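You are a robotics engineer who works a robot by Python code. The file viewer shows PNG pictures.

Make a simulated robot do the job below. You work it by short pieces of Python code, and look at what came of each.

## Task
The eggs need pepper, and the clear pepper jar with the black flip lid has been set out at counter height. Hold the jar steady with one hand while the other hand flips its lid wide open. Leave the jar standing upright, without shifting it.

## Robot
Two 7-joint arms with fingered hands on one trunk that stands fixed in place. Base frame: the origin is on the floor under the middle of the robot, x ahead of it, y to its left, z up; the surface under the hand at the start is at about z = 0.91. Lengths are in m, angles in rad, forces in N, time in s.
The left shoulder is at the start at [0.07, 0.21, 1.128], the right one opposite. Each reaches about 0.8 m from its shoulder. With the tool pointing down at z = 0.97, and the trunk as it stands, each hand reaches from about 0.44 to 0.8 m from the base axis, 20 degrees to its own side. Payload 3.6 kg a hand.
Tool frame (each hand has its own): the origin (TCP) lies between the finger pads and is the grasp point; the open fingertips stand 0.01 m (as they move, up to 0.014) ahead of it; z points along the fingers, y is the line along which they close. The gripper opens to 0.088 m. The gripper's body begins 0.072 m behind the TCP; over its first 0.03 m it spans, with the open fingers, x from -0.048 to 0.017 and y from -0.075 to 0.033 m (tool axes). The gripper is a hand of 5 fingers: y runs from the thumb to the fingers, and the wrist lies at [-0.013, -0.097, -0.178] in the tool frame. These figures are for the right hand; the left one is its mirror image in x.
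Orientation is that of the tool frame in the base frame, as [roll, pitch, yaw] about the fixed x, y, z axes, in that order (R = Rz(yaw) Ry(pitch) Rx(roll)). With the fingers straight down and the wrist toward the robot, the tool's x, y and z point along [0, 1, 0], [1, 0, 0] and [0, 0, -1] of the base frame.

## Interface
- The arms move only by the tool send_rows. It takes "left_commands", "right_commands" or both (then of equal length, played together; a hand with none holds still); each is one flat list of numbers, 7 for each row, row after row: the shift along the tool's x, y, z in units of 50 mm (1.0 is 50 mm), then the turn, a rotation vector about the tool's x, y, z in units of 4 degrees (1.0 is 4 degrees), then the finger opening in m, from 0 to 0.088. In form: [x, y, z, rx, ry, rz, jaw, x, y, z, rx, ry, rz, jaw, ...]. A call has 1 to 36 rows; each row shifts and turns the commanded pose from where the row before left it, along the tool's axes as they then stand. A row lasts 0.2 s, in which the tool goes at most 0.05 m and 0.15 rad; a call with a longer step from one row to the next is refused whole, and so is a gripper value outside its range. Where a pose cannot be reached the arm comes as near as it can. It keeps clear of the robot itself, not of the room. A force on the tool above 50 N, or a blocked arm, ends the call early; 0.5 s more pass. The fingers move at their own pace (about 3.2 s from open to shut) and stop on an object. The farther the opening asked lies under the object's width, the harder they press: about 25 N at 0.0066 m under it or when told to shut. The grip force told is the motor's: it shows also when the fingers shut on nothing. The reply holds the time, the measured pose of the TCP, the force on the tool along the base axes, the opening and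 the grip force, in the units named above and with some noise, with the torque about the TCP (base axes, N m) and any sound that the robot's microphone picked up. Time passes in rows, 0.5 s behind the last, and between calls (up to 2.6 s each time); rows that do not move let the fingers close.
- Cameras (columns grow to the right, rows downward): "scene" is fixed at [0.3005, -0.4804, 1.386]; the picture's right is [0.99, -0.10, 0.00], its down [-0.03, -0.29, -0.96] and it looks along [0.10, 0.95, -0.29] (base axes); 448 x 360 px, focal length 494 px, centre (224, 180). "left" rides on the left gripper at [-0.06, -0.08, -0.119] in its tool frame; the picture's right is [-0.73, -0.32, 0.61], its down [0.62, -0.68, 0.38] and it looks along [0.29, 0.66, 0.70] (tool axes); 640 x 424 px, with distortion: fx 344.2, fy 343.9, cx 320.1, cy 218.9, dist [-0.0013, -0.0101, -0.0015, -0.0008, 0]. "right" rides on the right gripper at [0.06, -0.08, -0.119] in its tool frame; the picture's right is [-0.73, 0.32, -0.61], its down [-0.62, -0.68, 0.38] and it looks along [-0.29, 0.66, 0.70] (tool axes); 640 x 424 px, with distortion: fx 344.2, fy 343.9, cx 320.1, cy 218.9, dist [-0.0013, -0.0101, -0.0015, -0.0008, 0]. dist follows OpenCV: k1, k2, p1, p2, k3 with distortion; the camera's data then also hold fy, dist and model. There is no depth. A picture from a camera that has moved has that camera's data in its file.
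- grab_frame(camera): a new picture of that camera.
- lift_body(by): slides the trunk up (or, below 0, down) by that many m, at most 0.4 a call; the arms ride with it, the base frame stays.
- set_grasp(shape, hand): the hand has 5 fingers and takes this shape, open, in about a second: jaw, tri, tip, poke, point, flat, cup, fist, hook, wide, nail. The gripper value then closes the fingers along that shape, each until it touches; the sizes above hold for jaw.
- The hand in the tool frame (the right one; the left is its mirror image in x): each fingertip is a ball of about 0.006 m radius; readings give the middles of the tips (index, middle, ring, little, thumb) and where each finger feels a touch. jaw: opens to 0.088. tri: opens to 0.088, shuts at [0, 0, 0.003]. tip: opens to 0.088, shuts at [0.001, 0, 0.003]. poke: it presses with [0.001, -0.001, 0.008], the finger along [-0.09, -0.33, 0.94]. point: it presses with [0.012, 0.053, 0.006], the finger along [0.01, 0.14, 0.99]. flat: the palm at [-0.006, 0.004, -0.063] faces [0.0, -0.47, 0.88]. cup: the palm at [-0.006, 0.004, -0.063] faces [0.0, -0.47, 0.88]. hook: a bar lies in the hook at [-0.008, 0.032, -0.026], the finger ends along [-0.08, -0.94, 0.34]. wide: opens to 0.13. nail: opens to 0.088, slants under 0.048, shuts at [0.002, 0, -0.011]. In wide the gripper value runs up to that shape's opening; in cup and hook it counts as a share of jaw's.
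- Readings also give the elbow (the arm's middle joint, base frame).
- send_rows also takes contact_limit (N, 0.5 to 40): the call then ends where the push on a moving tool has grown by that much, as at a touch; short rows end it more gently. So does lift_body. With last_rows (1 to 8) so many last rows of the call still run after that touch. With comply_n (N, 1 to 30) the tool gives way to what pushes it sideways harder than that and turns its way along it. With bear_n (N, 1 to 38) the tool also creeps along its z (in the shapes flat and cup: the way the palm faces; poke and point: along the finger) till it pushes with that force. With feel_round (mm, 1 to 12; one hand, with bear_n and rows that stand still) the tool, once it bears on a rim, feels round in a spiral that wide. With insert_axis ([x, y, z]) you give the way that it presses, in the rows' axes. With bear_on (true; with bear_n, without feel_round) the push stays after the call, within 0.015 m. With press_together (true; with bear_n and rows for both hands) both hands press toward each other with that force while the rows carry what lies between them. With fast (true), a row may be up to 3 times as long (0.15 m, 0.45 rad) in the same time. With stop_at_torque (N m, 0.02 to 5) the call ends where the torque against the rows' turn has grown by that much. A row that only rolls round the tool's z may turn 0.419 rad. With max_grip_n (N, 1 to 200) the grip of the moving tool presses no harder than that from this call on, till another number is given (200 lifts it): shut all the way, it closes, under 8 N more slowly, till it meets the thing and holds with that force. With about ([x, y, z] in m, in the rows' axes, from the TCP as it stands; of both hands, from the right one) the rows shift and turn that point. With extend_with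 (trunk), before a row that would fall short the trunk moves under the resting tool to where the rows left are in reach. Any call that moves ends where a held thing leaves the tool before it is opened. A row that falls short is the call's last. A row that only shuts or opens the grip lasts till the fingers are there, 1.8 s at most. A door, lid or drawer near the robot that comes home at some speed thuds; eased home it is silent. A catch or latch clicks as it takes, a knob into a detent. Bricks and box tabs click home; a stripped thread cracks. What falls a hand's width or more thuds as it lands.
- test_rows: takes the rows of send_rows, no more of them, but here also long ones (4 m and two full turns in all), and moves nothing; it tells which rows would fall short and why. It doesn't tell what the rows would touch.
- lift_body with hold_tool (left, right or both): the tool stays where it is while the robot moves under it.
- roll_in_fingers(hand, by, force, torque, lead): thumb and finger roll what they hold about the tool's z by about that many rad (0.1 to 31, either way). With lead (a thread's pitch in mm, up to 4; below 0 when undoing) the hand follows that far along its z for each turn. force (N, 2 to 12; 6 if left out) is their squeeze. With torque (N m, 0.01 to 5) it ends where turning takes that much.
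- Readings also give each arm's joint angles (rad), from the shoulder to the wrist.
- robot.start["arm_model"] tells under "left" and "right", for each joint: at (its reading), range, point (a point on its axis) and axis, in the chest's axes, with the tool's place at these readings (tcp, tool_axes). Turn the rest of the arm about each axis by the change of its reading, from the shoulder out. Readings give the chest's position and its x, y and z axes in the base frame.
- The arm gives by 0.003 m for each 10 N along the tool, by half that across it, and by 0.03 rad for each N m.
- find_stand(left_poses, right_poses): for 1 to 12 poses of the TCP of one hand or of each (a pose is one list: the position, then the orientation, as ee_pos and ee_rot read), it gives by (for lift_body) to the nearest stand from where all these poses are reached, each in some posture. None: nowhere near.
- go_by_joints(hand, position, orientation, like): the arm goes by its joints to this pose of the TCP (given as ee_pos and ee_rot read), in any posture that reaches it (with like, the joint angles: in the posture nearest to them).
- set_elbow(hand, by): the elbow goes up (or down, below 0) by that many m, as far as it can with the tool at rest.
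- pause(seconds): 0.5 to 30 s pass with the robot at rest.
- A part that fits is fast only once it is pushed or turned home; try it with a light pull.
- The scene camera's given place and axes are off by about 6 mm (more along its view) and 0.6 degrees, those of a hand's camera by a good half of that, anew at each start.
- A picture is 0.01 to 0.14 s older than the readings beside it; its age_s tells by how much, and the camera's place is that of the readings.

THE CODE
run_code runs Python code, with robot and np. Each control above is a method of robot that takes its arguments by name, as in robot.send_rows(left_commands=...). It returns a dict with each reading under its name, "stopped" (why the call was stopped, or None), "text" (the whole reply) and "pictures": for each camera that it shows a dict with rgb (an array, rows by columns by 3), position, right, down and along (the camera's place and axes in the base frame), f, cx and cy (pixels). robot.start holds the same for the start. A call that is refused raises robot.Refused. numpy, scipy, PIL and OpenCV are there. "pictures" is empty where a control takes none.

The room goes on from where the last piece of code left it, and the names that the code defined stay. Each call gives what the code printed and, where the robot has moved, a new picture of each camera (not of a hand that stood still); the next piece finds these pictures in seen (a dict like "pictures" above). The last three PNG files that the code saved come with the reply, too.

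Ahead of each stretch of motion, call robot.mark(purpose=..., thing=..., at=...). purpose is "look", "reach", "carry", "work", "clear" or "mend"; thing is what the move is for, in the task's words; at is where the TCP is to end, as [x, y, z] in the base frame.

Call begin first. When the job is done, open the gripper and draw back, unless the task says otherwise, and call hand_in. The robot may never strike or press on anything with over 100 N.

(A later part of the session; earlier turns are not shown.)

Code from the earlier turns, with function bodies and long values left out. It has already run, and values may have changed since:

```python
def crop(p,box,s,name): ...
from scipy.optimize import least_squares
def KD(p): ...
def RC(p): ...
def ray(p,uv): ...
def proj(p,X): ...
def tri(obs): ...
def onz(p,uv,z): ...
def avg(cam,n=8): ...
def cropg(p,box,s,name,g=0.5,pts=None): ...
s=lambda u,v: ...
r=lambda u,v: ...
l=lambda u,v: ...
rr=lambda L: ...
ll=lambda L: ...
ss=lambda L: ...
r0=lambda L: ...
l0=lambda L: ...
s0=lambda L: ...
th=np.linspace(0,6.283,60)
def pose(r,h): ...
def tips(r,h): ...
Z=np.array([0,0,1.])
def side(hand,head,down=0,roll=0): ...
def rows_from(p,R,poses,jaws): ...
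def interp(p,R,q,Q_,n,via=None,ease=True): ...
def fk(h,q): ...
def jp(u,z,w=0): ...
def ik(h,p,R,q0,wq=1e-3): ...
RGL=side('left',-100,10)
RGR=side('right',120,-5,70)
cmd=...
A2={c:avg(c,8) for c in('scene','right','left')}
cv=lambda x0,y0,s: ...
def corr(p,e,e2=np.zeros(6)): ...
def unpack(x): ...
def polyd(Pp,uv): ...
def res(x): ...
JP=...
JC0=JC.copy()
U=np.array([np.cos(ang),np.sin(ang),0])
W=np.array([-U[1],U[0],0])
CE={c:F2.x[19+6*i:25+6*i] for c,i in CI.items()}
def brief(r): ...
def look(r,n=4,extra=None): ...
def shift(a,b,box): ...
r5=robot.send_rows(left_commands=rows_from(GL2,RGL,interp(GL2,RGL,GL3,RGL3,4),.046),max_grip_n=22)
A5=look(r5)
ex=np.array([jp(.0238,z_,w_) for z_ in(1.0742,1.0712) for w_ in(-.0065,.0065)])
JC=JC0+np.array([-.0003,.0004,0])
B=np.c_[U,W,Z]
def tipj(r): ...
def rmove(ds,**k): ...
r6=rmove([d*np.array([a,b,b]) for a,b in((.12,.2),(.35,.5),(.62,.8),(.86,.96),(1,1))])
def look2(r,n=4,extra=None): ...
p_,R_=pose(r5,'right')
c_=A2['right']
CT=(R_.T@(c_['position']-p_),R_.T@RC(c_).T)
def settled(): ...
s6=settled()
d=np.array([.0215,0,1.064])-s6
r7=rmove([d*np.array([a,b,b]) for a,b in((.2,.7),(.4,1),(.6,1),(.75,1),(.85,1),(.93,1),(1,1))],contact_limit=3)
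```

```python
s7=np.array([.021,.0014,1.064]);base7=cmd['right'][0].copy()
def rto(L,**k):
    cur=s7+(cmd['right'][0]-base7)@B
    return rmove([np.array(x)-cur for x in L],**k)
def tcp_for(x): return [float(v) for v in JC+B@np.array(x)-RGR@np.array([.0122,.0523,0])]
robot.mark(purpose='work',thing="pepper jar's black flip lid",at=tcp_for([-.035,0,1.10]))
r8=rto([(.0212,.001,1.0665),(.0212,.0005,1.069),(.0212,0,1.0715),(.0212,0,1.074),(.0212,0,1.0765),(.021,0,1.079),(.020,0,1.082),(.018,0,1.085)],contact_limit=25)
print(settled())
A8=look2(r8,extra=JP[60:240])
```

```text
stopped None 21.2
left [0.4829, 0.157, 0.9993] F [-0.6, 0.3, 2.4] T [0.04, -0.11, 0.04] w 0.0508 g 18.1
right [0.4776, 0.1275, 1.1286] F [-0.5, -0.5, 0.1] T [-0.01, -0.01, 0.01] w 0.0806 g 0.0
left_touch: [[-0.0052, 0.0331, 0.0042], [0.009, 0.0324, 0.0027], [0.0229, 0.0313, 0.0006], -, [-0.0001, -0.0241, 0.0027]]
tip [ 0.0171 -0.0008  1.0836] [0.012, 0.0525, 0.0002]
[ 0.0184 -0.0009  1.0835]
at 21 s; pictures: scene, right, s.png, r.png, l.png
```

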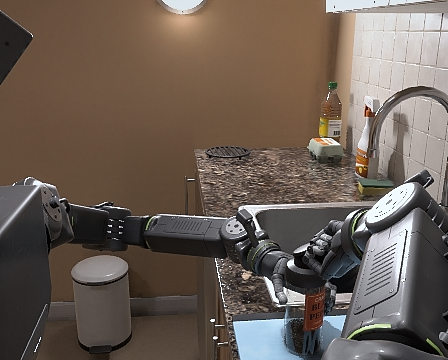

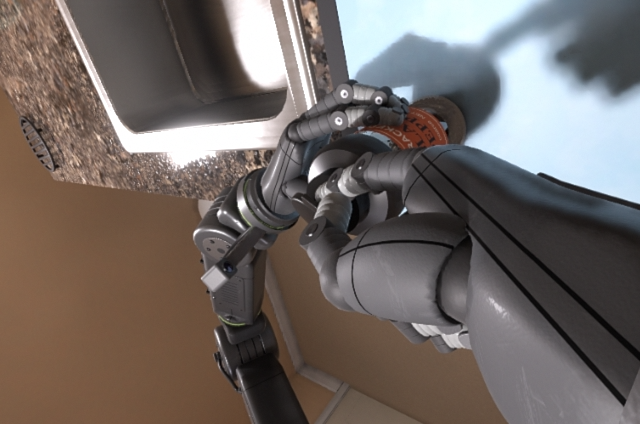

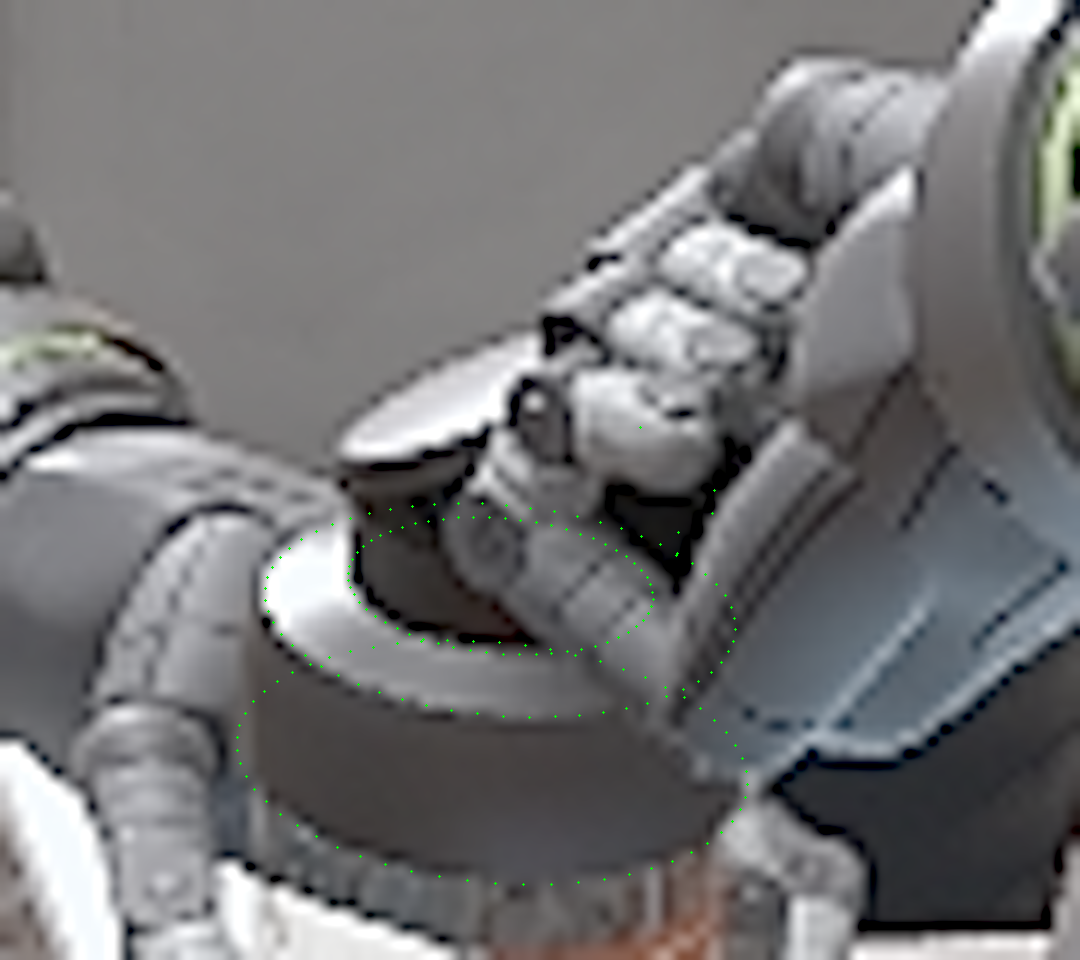

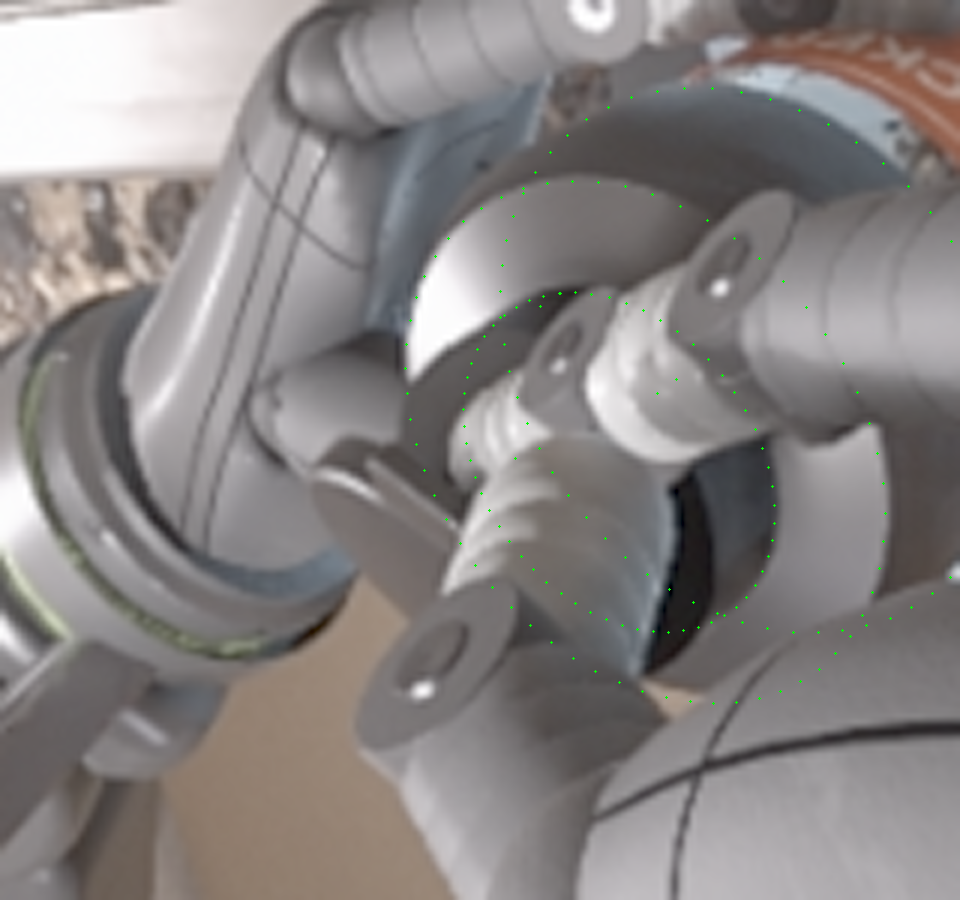

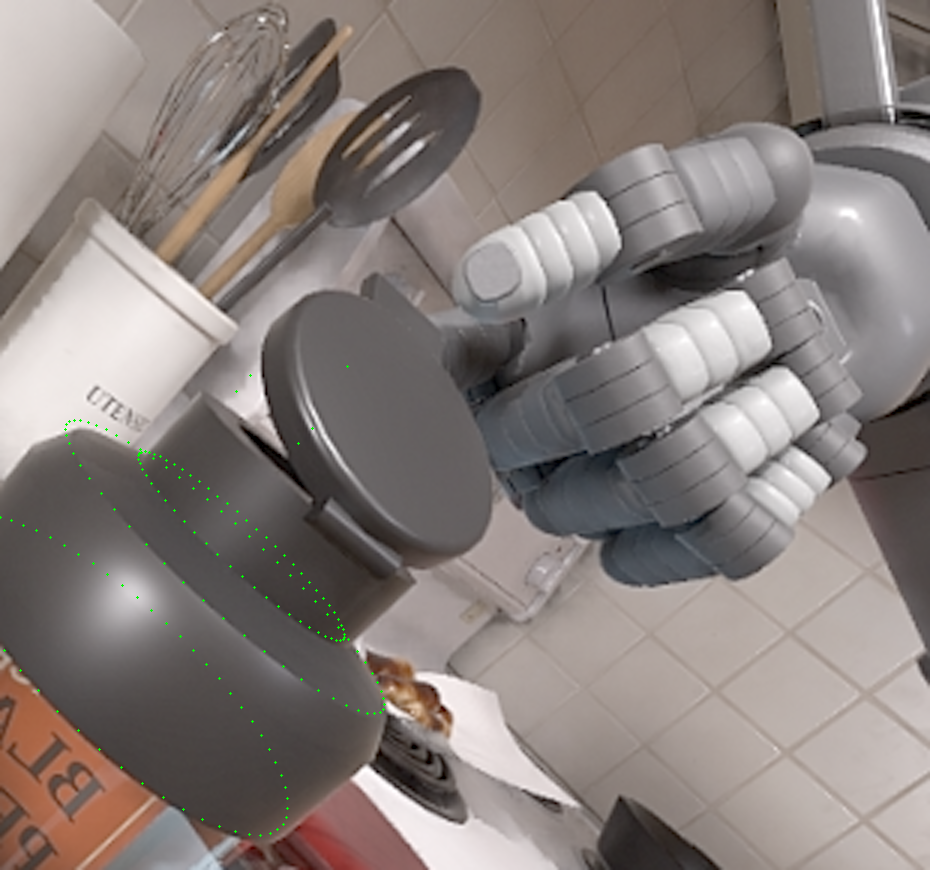

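```python
H=np.array([-.0185,0,1.0705])
arc=lambda a,r_:H+r_*np.array([np.cos(np.radians(a)),0,np.sin(np.radians(a))])
L=[arc(a,r_) for a,r_ in((26,.0365),(32,.034),(39,.032),(47,.0305),(56,.030),(65,.030),(74,.030),(82,.030),(88,.030))]+[arc(a,.030) for a in np.arange(92,125,3.2)]
print(len(L))
r9=rto(L,contact_limit=2.5)
print(r9['text'][-600:]);print(settled())
A9=look2(r9,extra=JP[60:240])
```

```text
20
stopped None 25.9
left [0.4828, 0.157, 0.9993] F [0.2, -0.4, 2.3] T [-0.02, -0.06, 0.01] w 0.0498 g 17.7
right [0.4338, 0.1582, 1.1408] F [-0.2, 0.3, 0.3] T [0.0, -0.03, 0.03] w 0.0806 g 0.1
left_touch: [[-0.0051, 0.033, 0.0044], [0.0093, 0.0321, 0.0028], [0.023, 0.0322, -0.0001], -, [-0.0004, -0.0243, 0.0013]]
tip [-0.0364 -0.0012  1.0958] [0.012, 0.0525, 0.0002]
ht_ft_torque: [0.0, -0.03, 0.03]
right_gripper_width: 0.0806
right_grasp_force: 0.1
right_shape: point
right_fingertips: [[0.012, 0.0525, 0.0002], [-0.0079, -0.0059, -0.0479], [-0.0205, -0.0085, -0.0526], [-0.0316, -0.0089, -0.0566], [0.0149, 0.0255, -0.0222]]
right_joint angles: [1.712, 0.353, -1.489, 1.581, 2.414, -0.873, 1.897]
right_elbow: [0.366, -0.2879, 1.1721]
right joints allow a turn about the tool's z of: [0.698, -2.618]
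trunk travel left (down, up): [-0.663, 0.277]
chest position: [0.0032, 0.0026, 1.1279]
chest axes: [[1.0, 0.0, -0.0025], [0.0, 1.0, -0.0011], [0.0025, 0.0011, 1.0]]
[-0.0364  0.0002  1.0948]
at 26 s; pictures: scene, right, s.png, r.png, l.png
```

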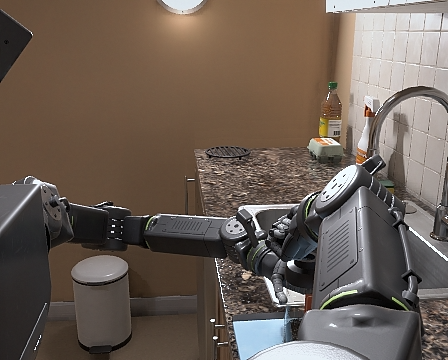

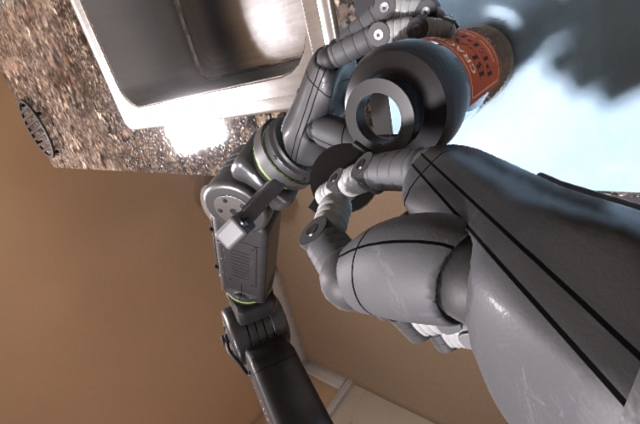

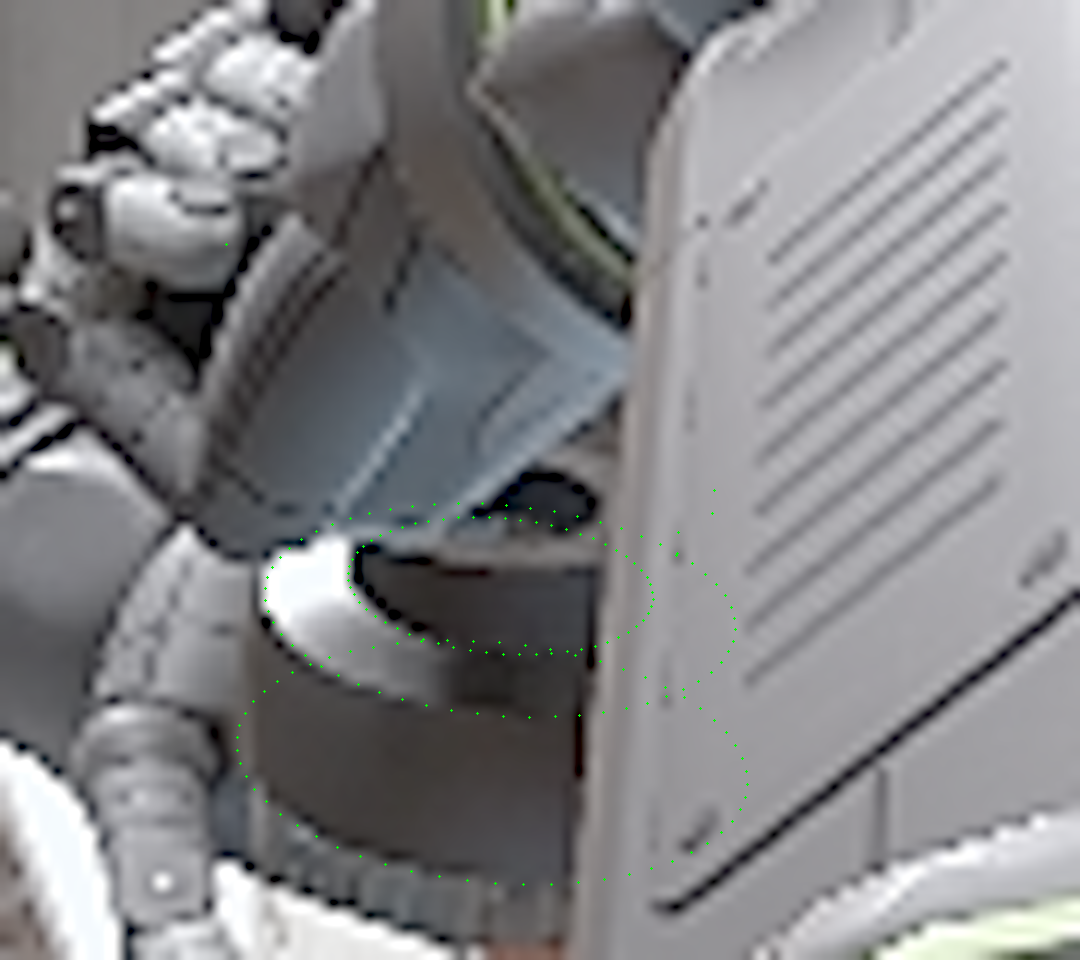

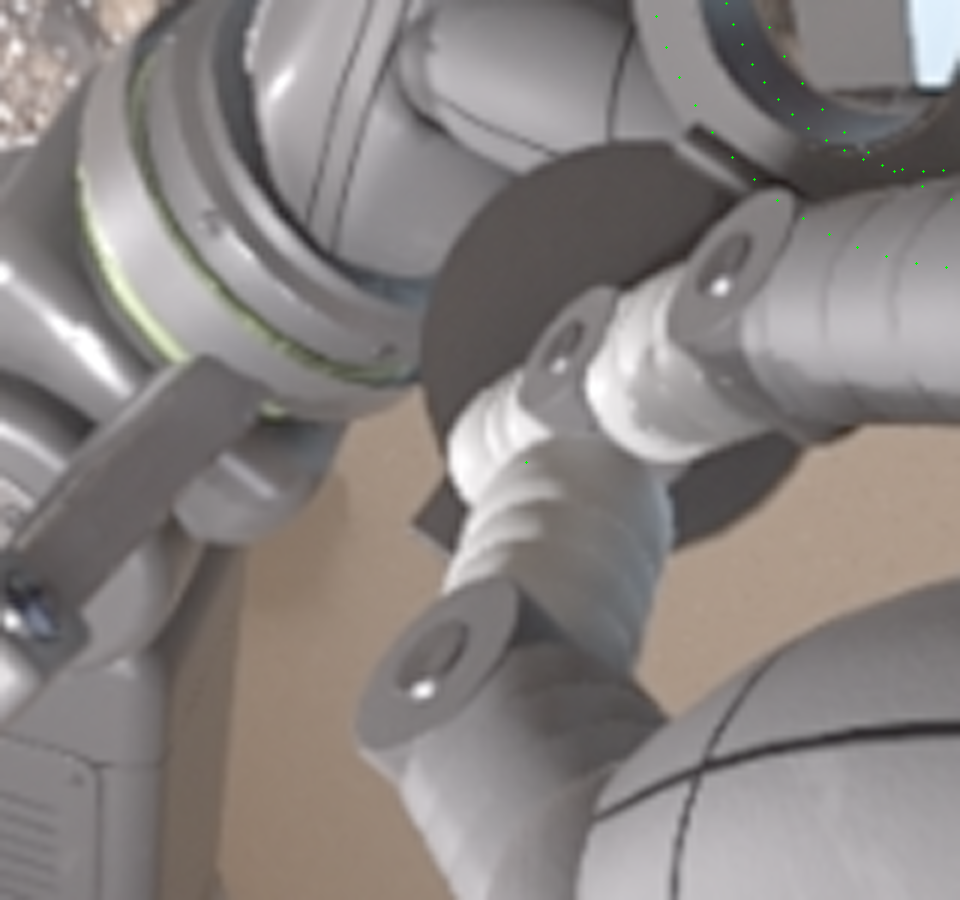

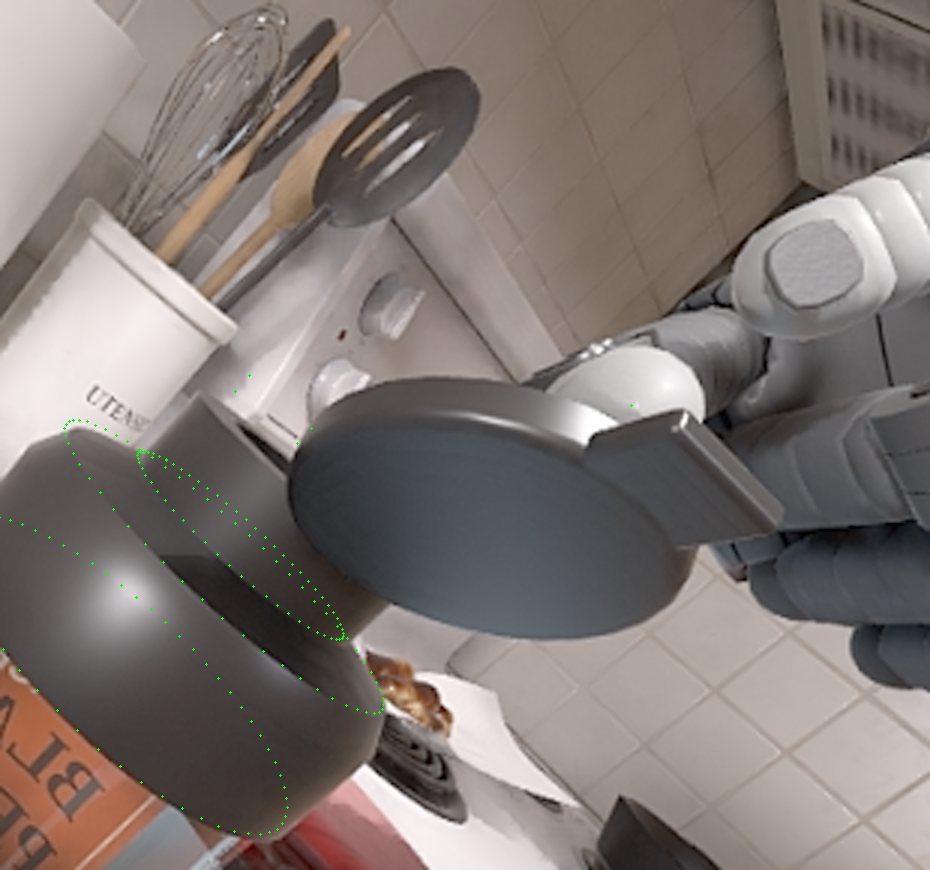

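```python
def lidpts(a):
    a=np.radians(a);e1=np.array([np.cos(a),0,np.sin(a)]);e2=np.array([-np.sin(a),0,np.cos(a)]);w=np.array([0,1,0])
    X=[H+e1*(.0185+.0176*np.cos(t_))+w*.0176*np.sin(t_)+e2*.0041 for t_ in th]+[H+e1*.0423+w*s_*.0065+e2*.0037 for s_ in(1,-1)]
    return JC+np.array(X)@B.T
ob=np.array(cv(330,0,3)([(675,428),(775,532)]))
f=least_squares(lambda a:(proj(A9['left'],lidpts(a[0])[-2:])-ob).ravel(),[135.]);print(f.x,f.fun)
cropg(A9['left'],(330,0,640,290),3,'l.png',g=.6,pts=lidpts(f.x[0]))
cropg(A9['right'],(280,30,480,240),5,'r.png',g=.6,pts=lidpts(f.x[0]))
```

```text
[141.4437] [ 0.1265  0.6298  0.1397 -0.5204]
at 26 s; pictures: l.png, r.png
```

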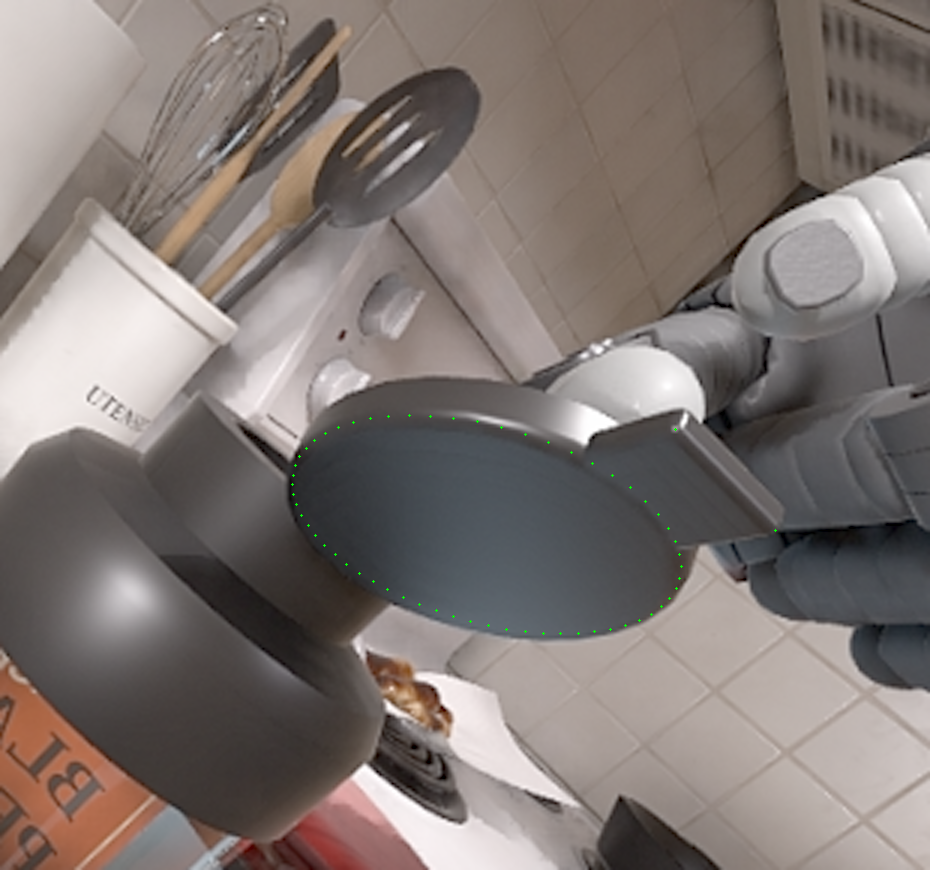

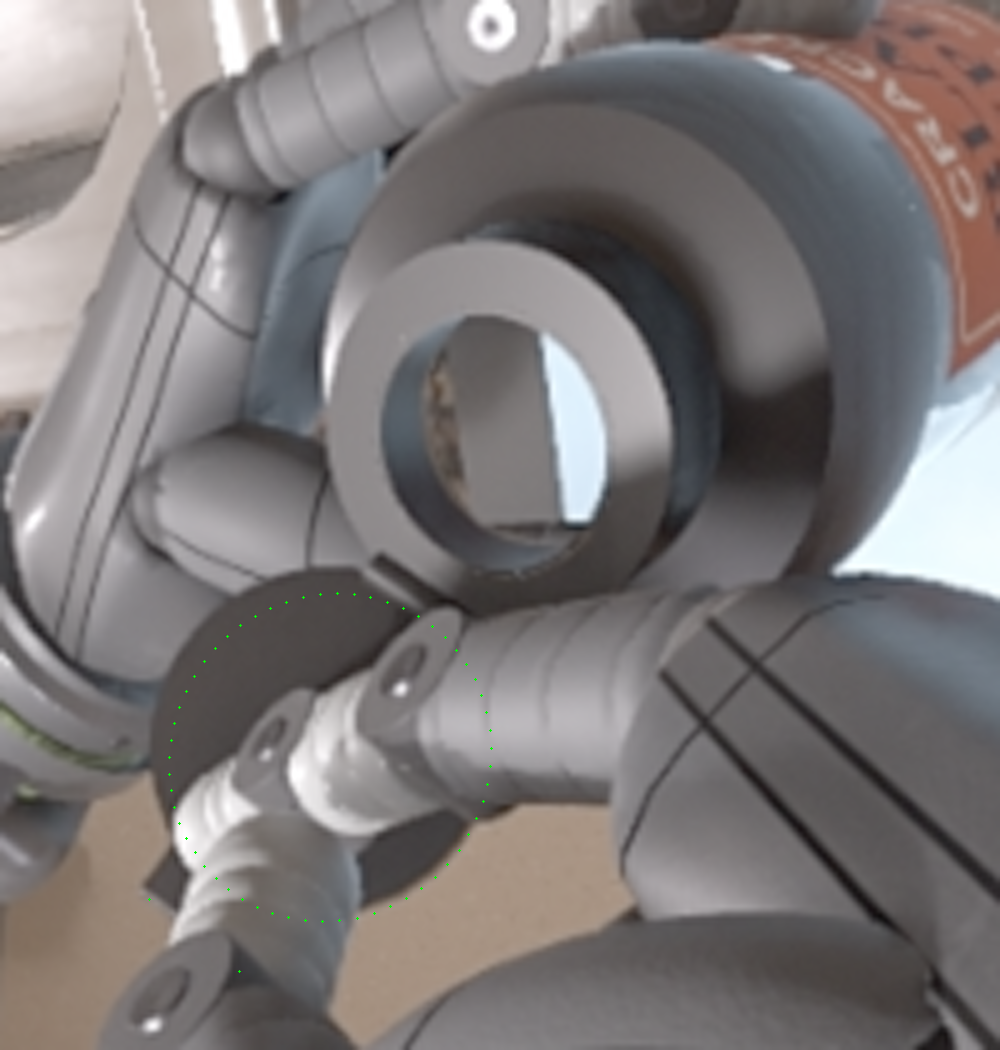

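```python
p,R=cmd['right'];q=p-0.15*R[:,2]+0.06*Z
cr=rows_from(p,R,interp(p,R,q,R,9,via=p-0.05*R[:,2]+0.045*Z),.088)
t=robot.test_rows(right_commands=cr);print(t['text'])
if 'short' not in t['text']:
    robot.mark(purpose='clear',thing="pepper jar's black flip lid",at=[float(v) for v in q])
    r10=robot.send_rows(right_commands=cr);cmd['right']=(q,R);brief(r10)
    A10=look(r10,extra=lidpts(141.4))
    print('scene label',shift(A2['scene'],A10['scene'],(303,296,321,330)))
```

```text
every row is in reach
right fingertips at the last pose, as now bent (base frame): [[0.533, 0.047, 1.143], [0.525, -0.017, 1.186], [0.517, -0.028, 1.183], [0.509, -0.035, 1.18], [0.54, 0.023, 1.166]]
stopped None 28.3
left [0.4828, 0.1569, 0.9992] F [-0.6, 0.3, 1.5] T [-0.02, -0.07, 0.01] w 0.0508 g 18.4
right [0.5086, 0.0289, 1.187] F [-0.1, 0.2, 0.0] T [0.04, 0.03, 0.02] w 0.0806 g 0.1
left_touch: [[-0.005, 0.0326, 0.0041], [0.008, 0.0313, 0.0036], [0.0224, 0.032, -0.0008], -, [-0.0004, -0.0239, 0.0025]]
scene label (array([-0.24, -0.08]), 0.955)
at 28 s; pictures: scene, right, s.png, r.png, l.png
```

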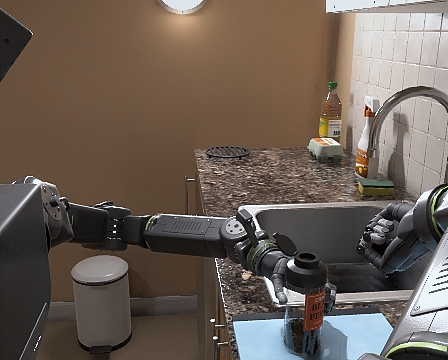

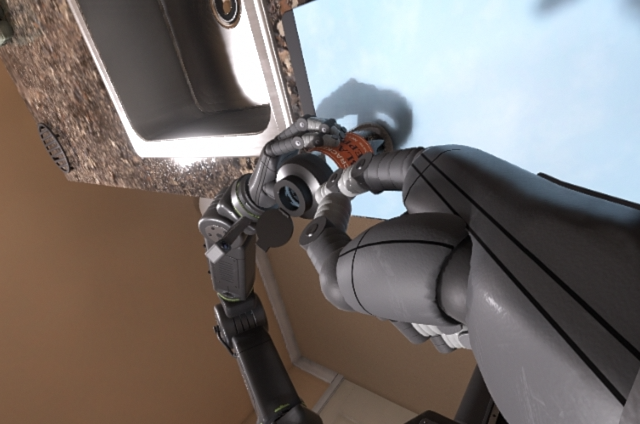

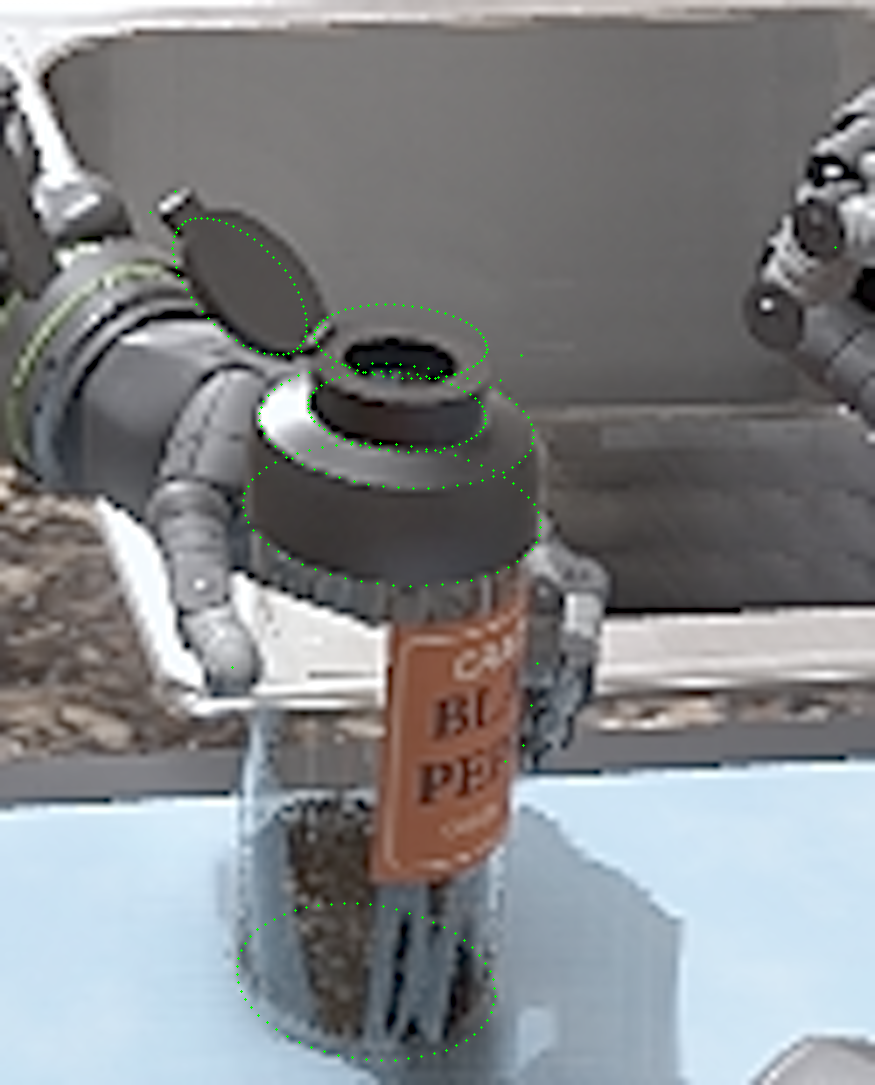

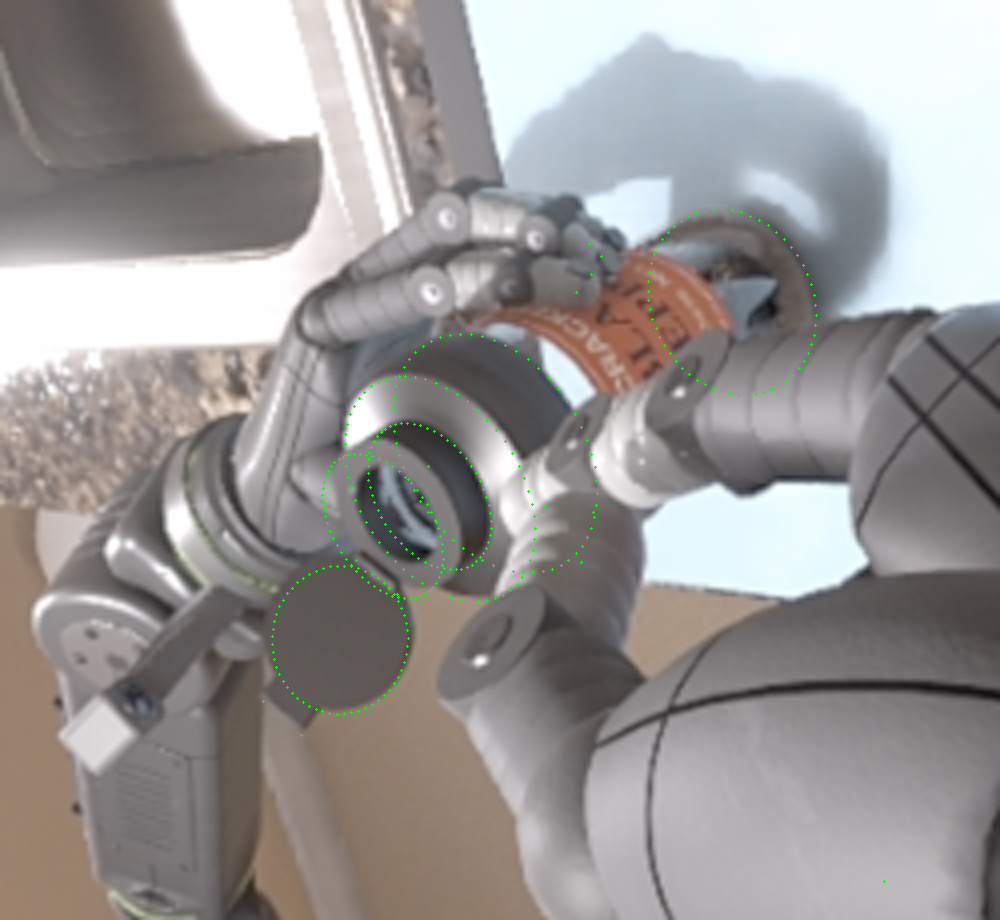

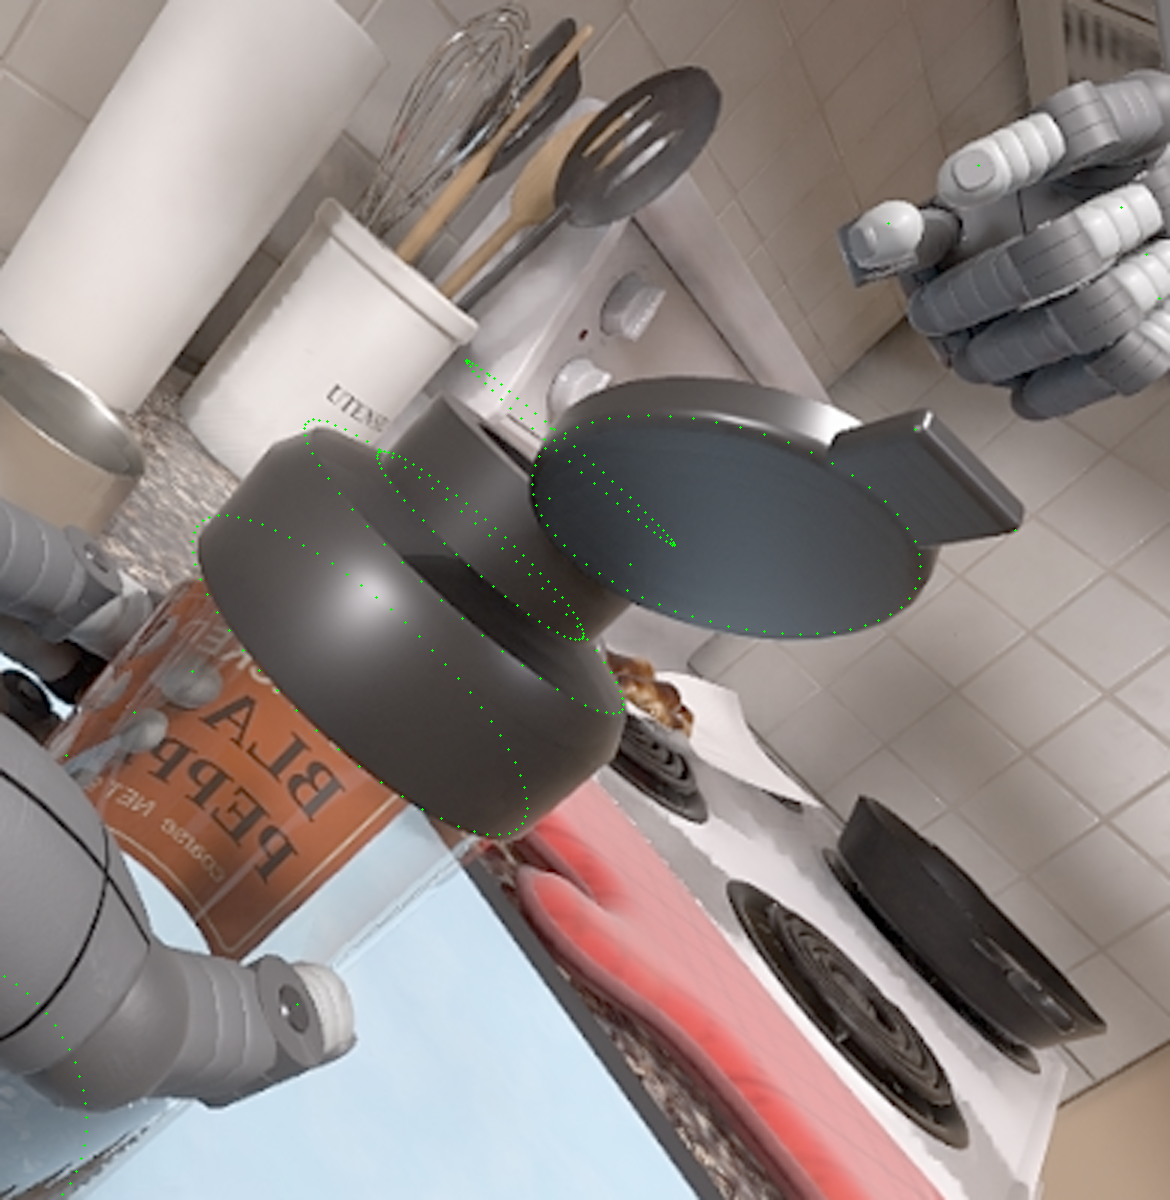

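```python
p,R=cmd['left'];yv=RGL[:,1]
sh=[.001,.0023,.0036,.0048,.0055,.0055,.0055];jw=[.049,.052,.055,.058,.062,.067,.088]
ps=[(p+yv*s_,R) for s_ in sh]
qL=ps[-1][0]-0.13*R[:,2]+0.03*Z
robot.mark(purpose='clear',thing="pepper jar",at=[float(v) for v in qL])
r11=robot.send_rows(left_commands=rows_from(p,R,ps,jw));cmd['left']=ps[-1];brief(r11)
tl=tips(r11,'left');print((tl-(JC+Z))@RGL)
A11=look(r11,extra=lidpts(141.4))
print('scene label',shift(A2['scene'],A11['scene'],(303,296,321,330)),'right',shift(A10['right'],A11['right'],(272,172,312,222)))
```

```text
stopped None 30.9
left [0.4893, 0.1561, 0.9999] F [0.4, -0.4, 0.3] T [0.0, 0.0, 0.01] w 0.0817 g 0.1
right [0.5089, 0.029, 1.1868] F [0.1, 0.0, -0.2] T [-0.03, -0.01, 0.0] w 0.0806 g 0.0
left_mean force: [-0.03, 0.18, -0.07]
right_mean force: [0.0, 0.31, 0.11]
[[-0.0059  0.0508  0.0014]
 [ 0.009   0.0522  0.0023]
 [ 0.023   0.0534 -0.0004]
 [ 0.0347  0.0504 -0.0164]
 [ 0.0016 -0.0501  0.0013]]
scene label (array([2.21, 0.03]), 0.971) right (array([-0.52, -2.65]), 0.997)
at 32 s; pictures: scene, left, s.png, r.png, l.png
```

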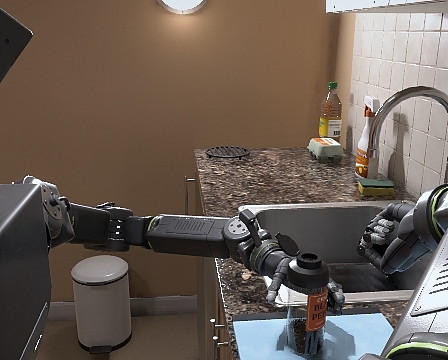

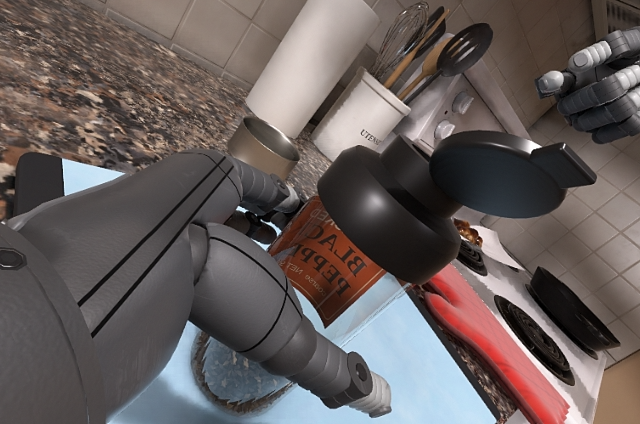

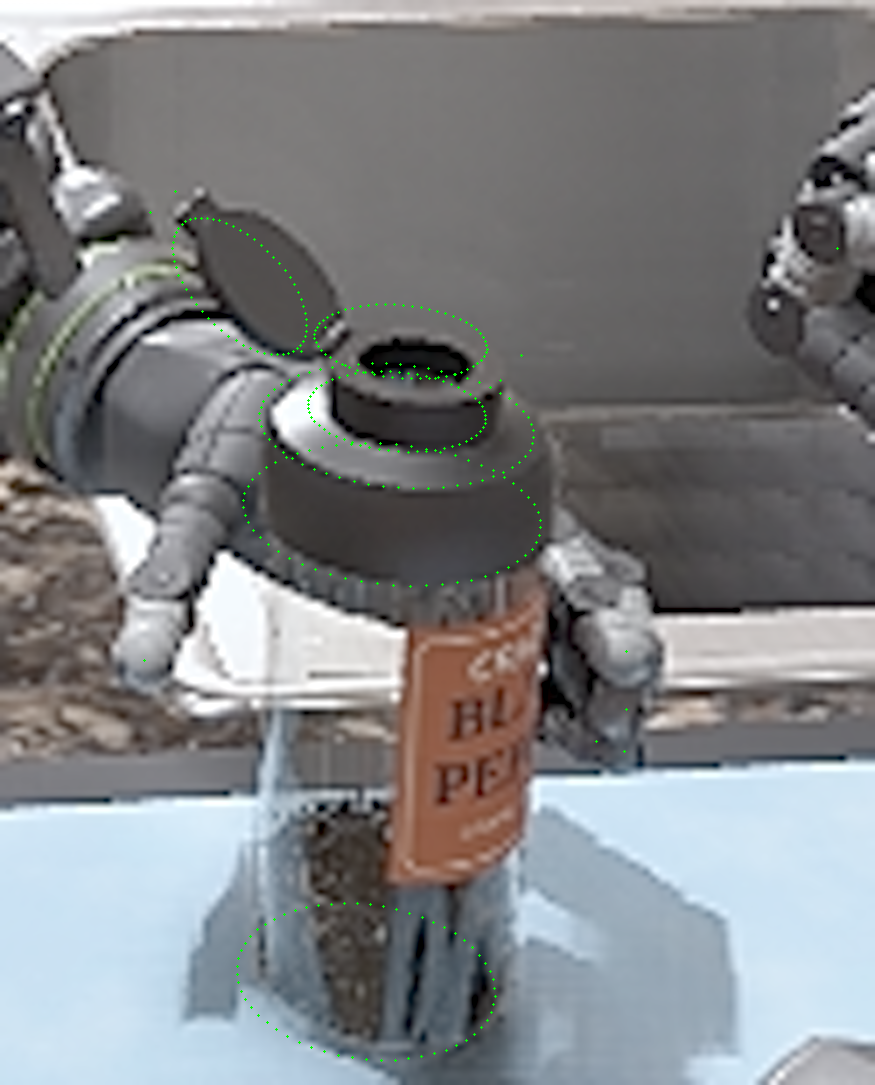

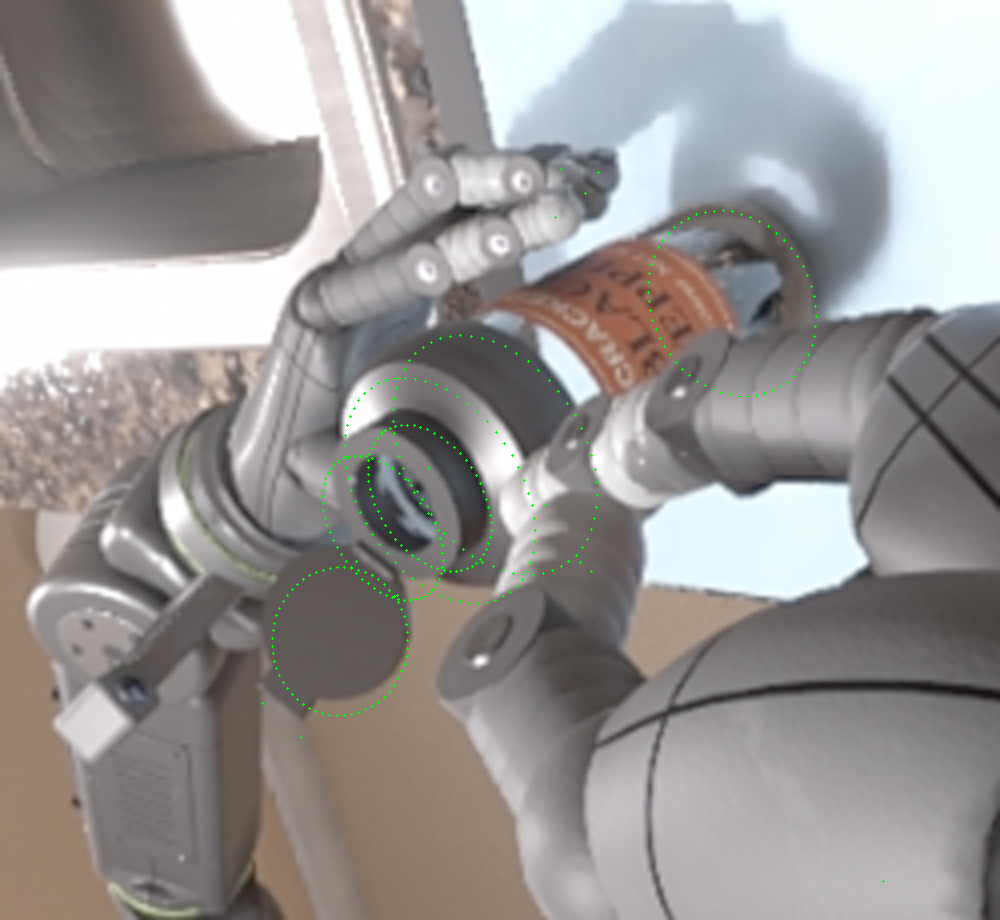

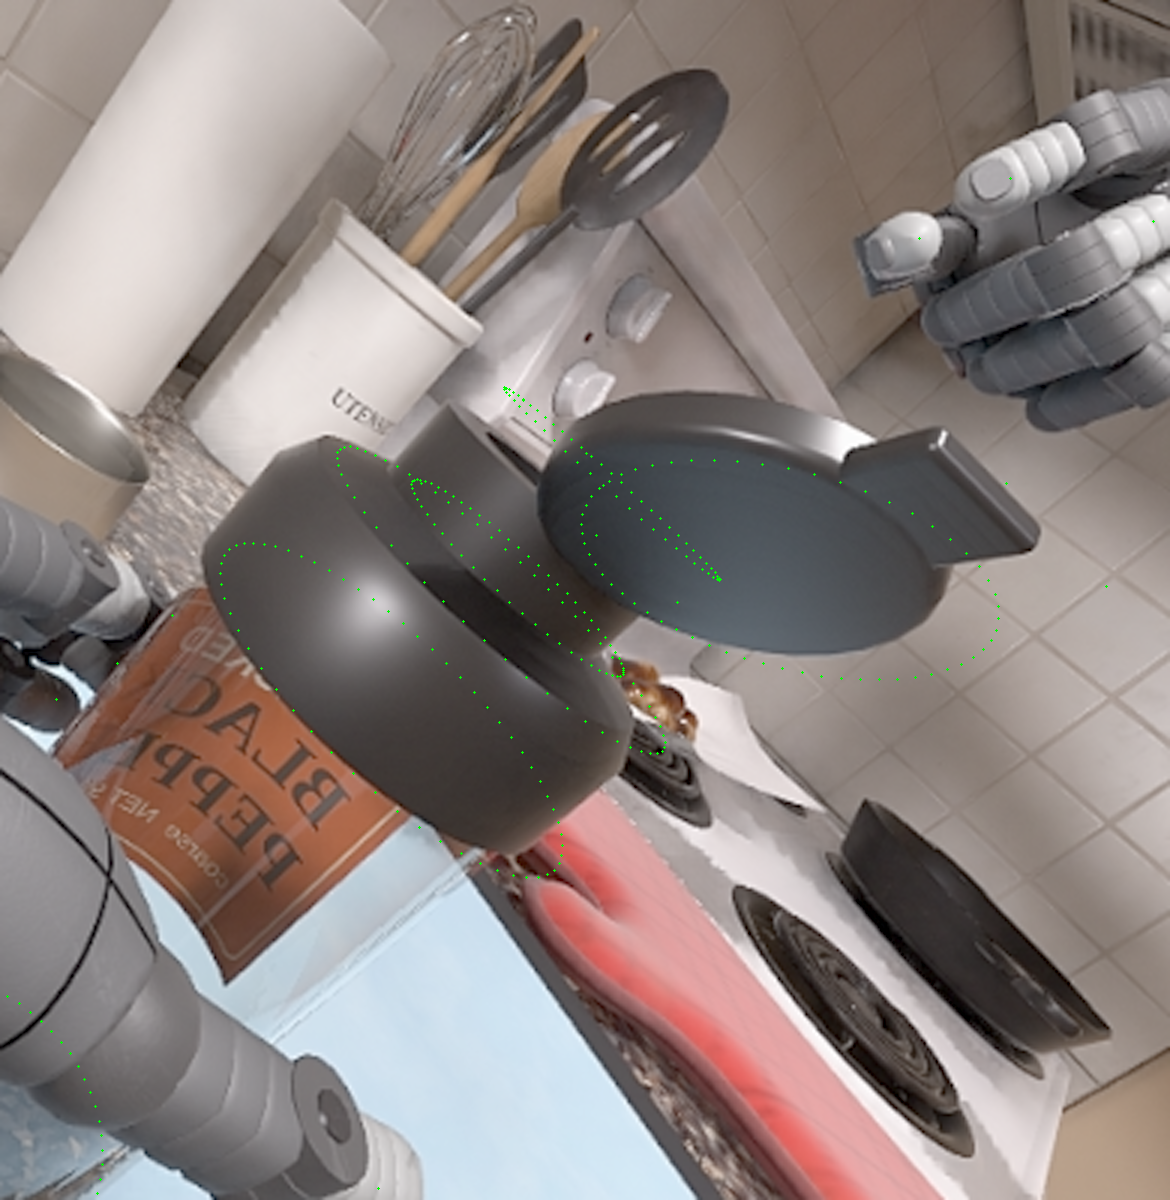

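```python
p,R=cmd['left']
cl=rows_from(p,R,interp(p,R,qL,R,10,via=p-0.08*R[:,2]),.088)
t=robot.test_rows(left_commands=cl);print(t['text'])
if 'short' not in t['text']:
    r12=robot.send_rows(left_commands=cl);cmd['left']=(qL,R);brief(r12)
    A12=look(r12,extra=lidpts(141.4)+[.0035,-.0005,0])
    print('scene label',shift(A2['scene'],A12['scene'],(303,296,321,330)),'right',shift(A11['right'],A12['right'],(280,180,312,218)))
```

```text
every row is in reach
left fingertips at the last pose, as now bent (base frame): [[0.557, 0.27, 1.059], [0.559, 0.271, 1.045], [0.561, 0.276, 1.031], [0.562, 0.295, 1.021], [0.459, 0.289, 1.052]]
stopped None 37.0
left [0.5097, 0.2815, 1.0532] F [0.2, 0.1, 0.2] T [-0.03, 0.01, 0.04] w 0.0817 g 0.0
right [0.5089, 0.0293, 1.1868] F [0.2, 0.0, -0.6] T [-0.02, 0.01, -0.02] w 0.0806 g 0.0
scene label (array([ 2.14, -0.01]), 0.985) right (array([0.13, 0.01]), 0.998)
at 39 s; pictures: scene, left, s.png, r.png, l.png
```

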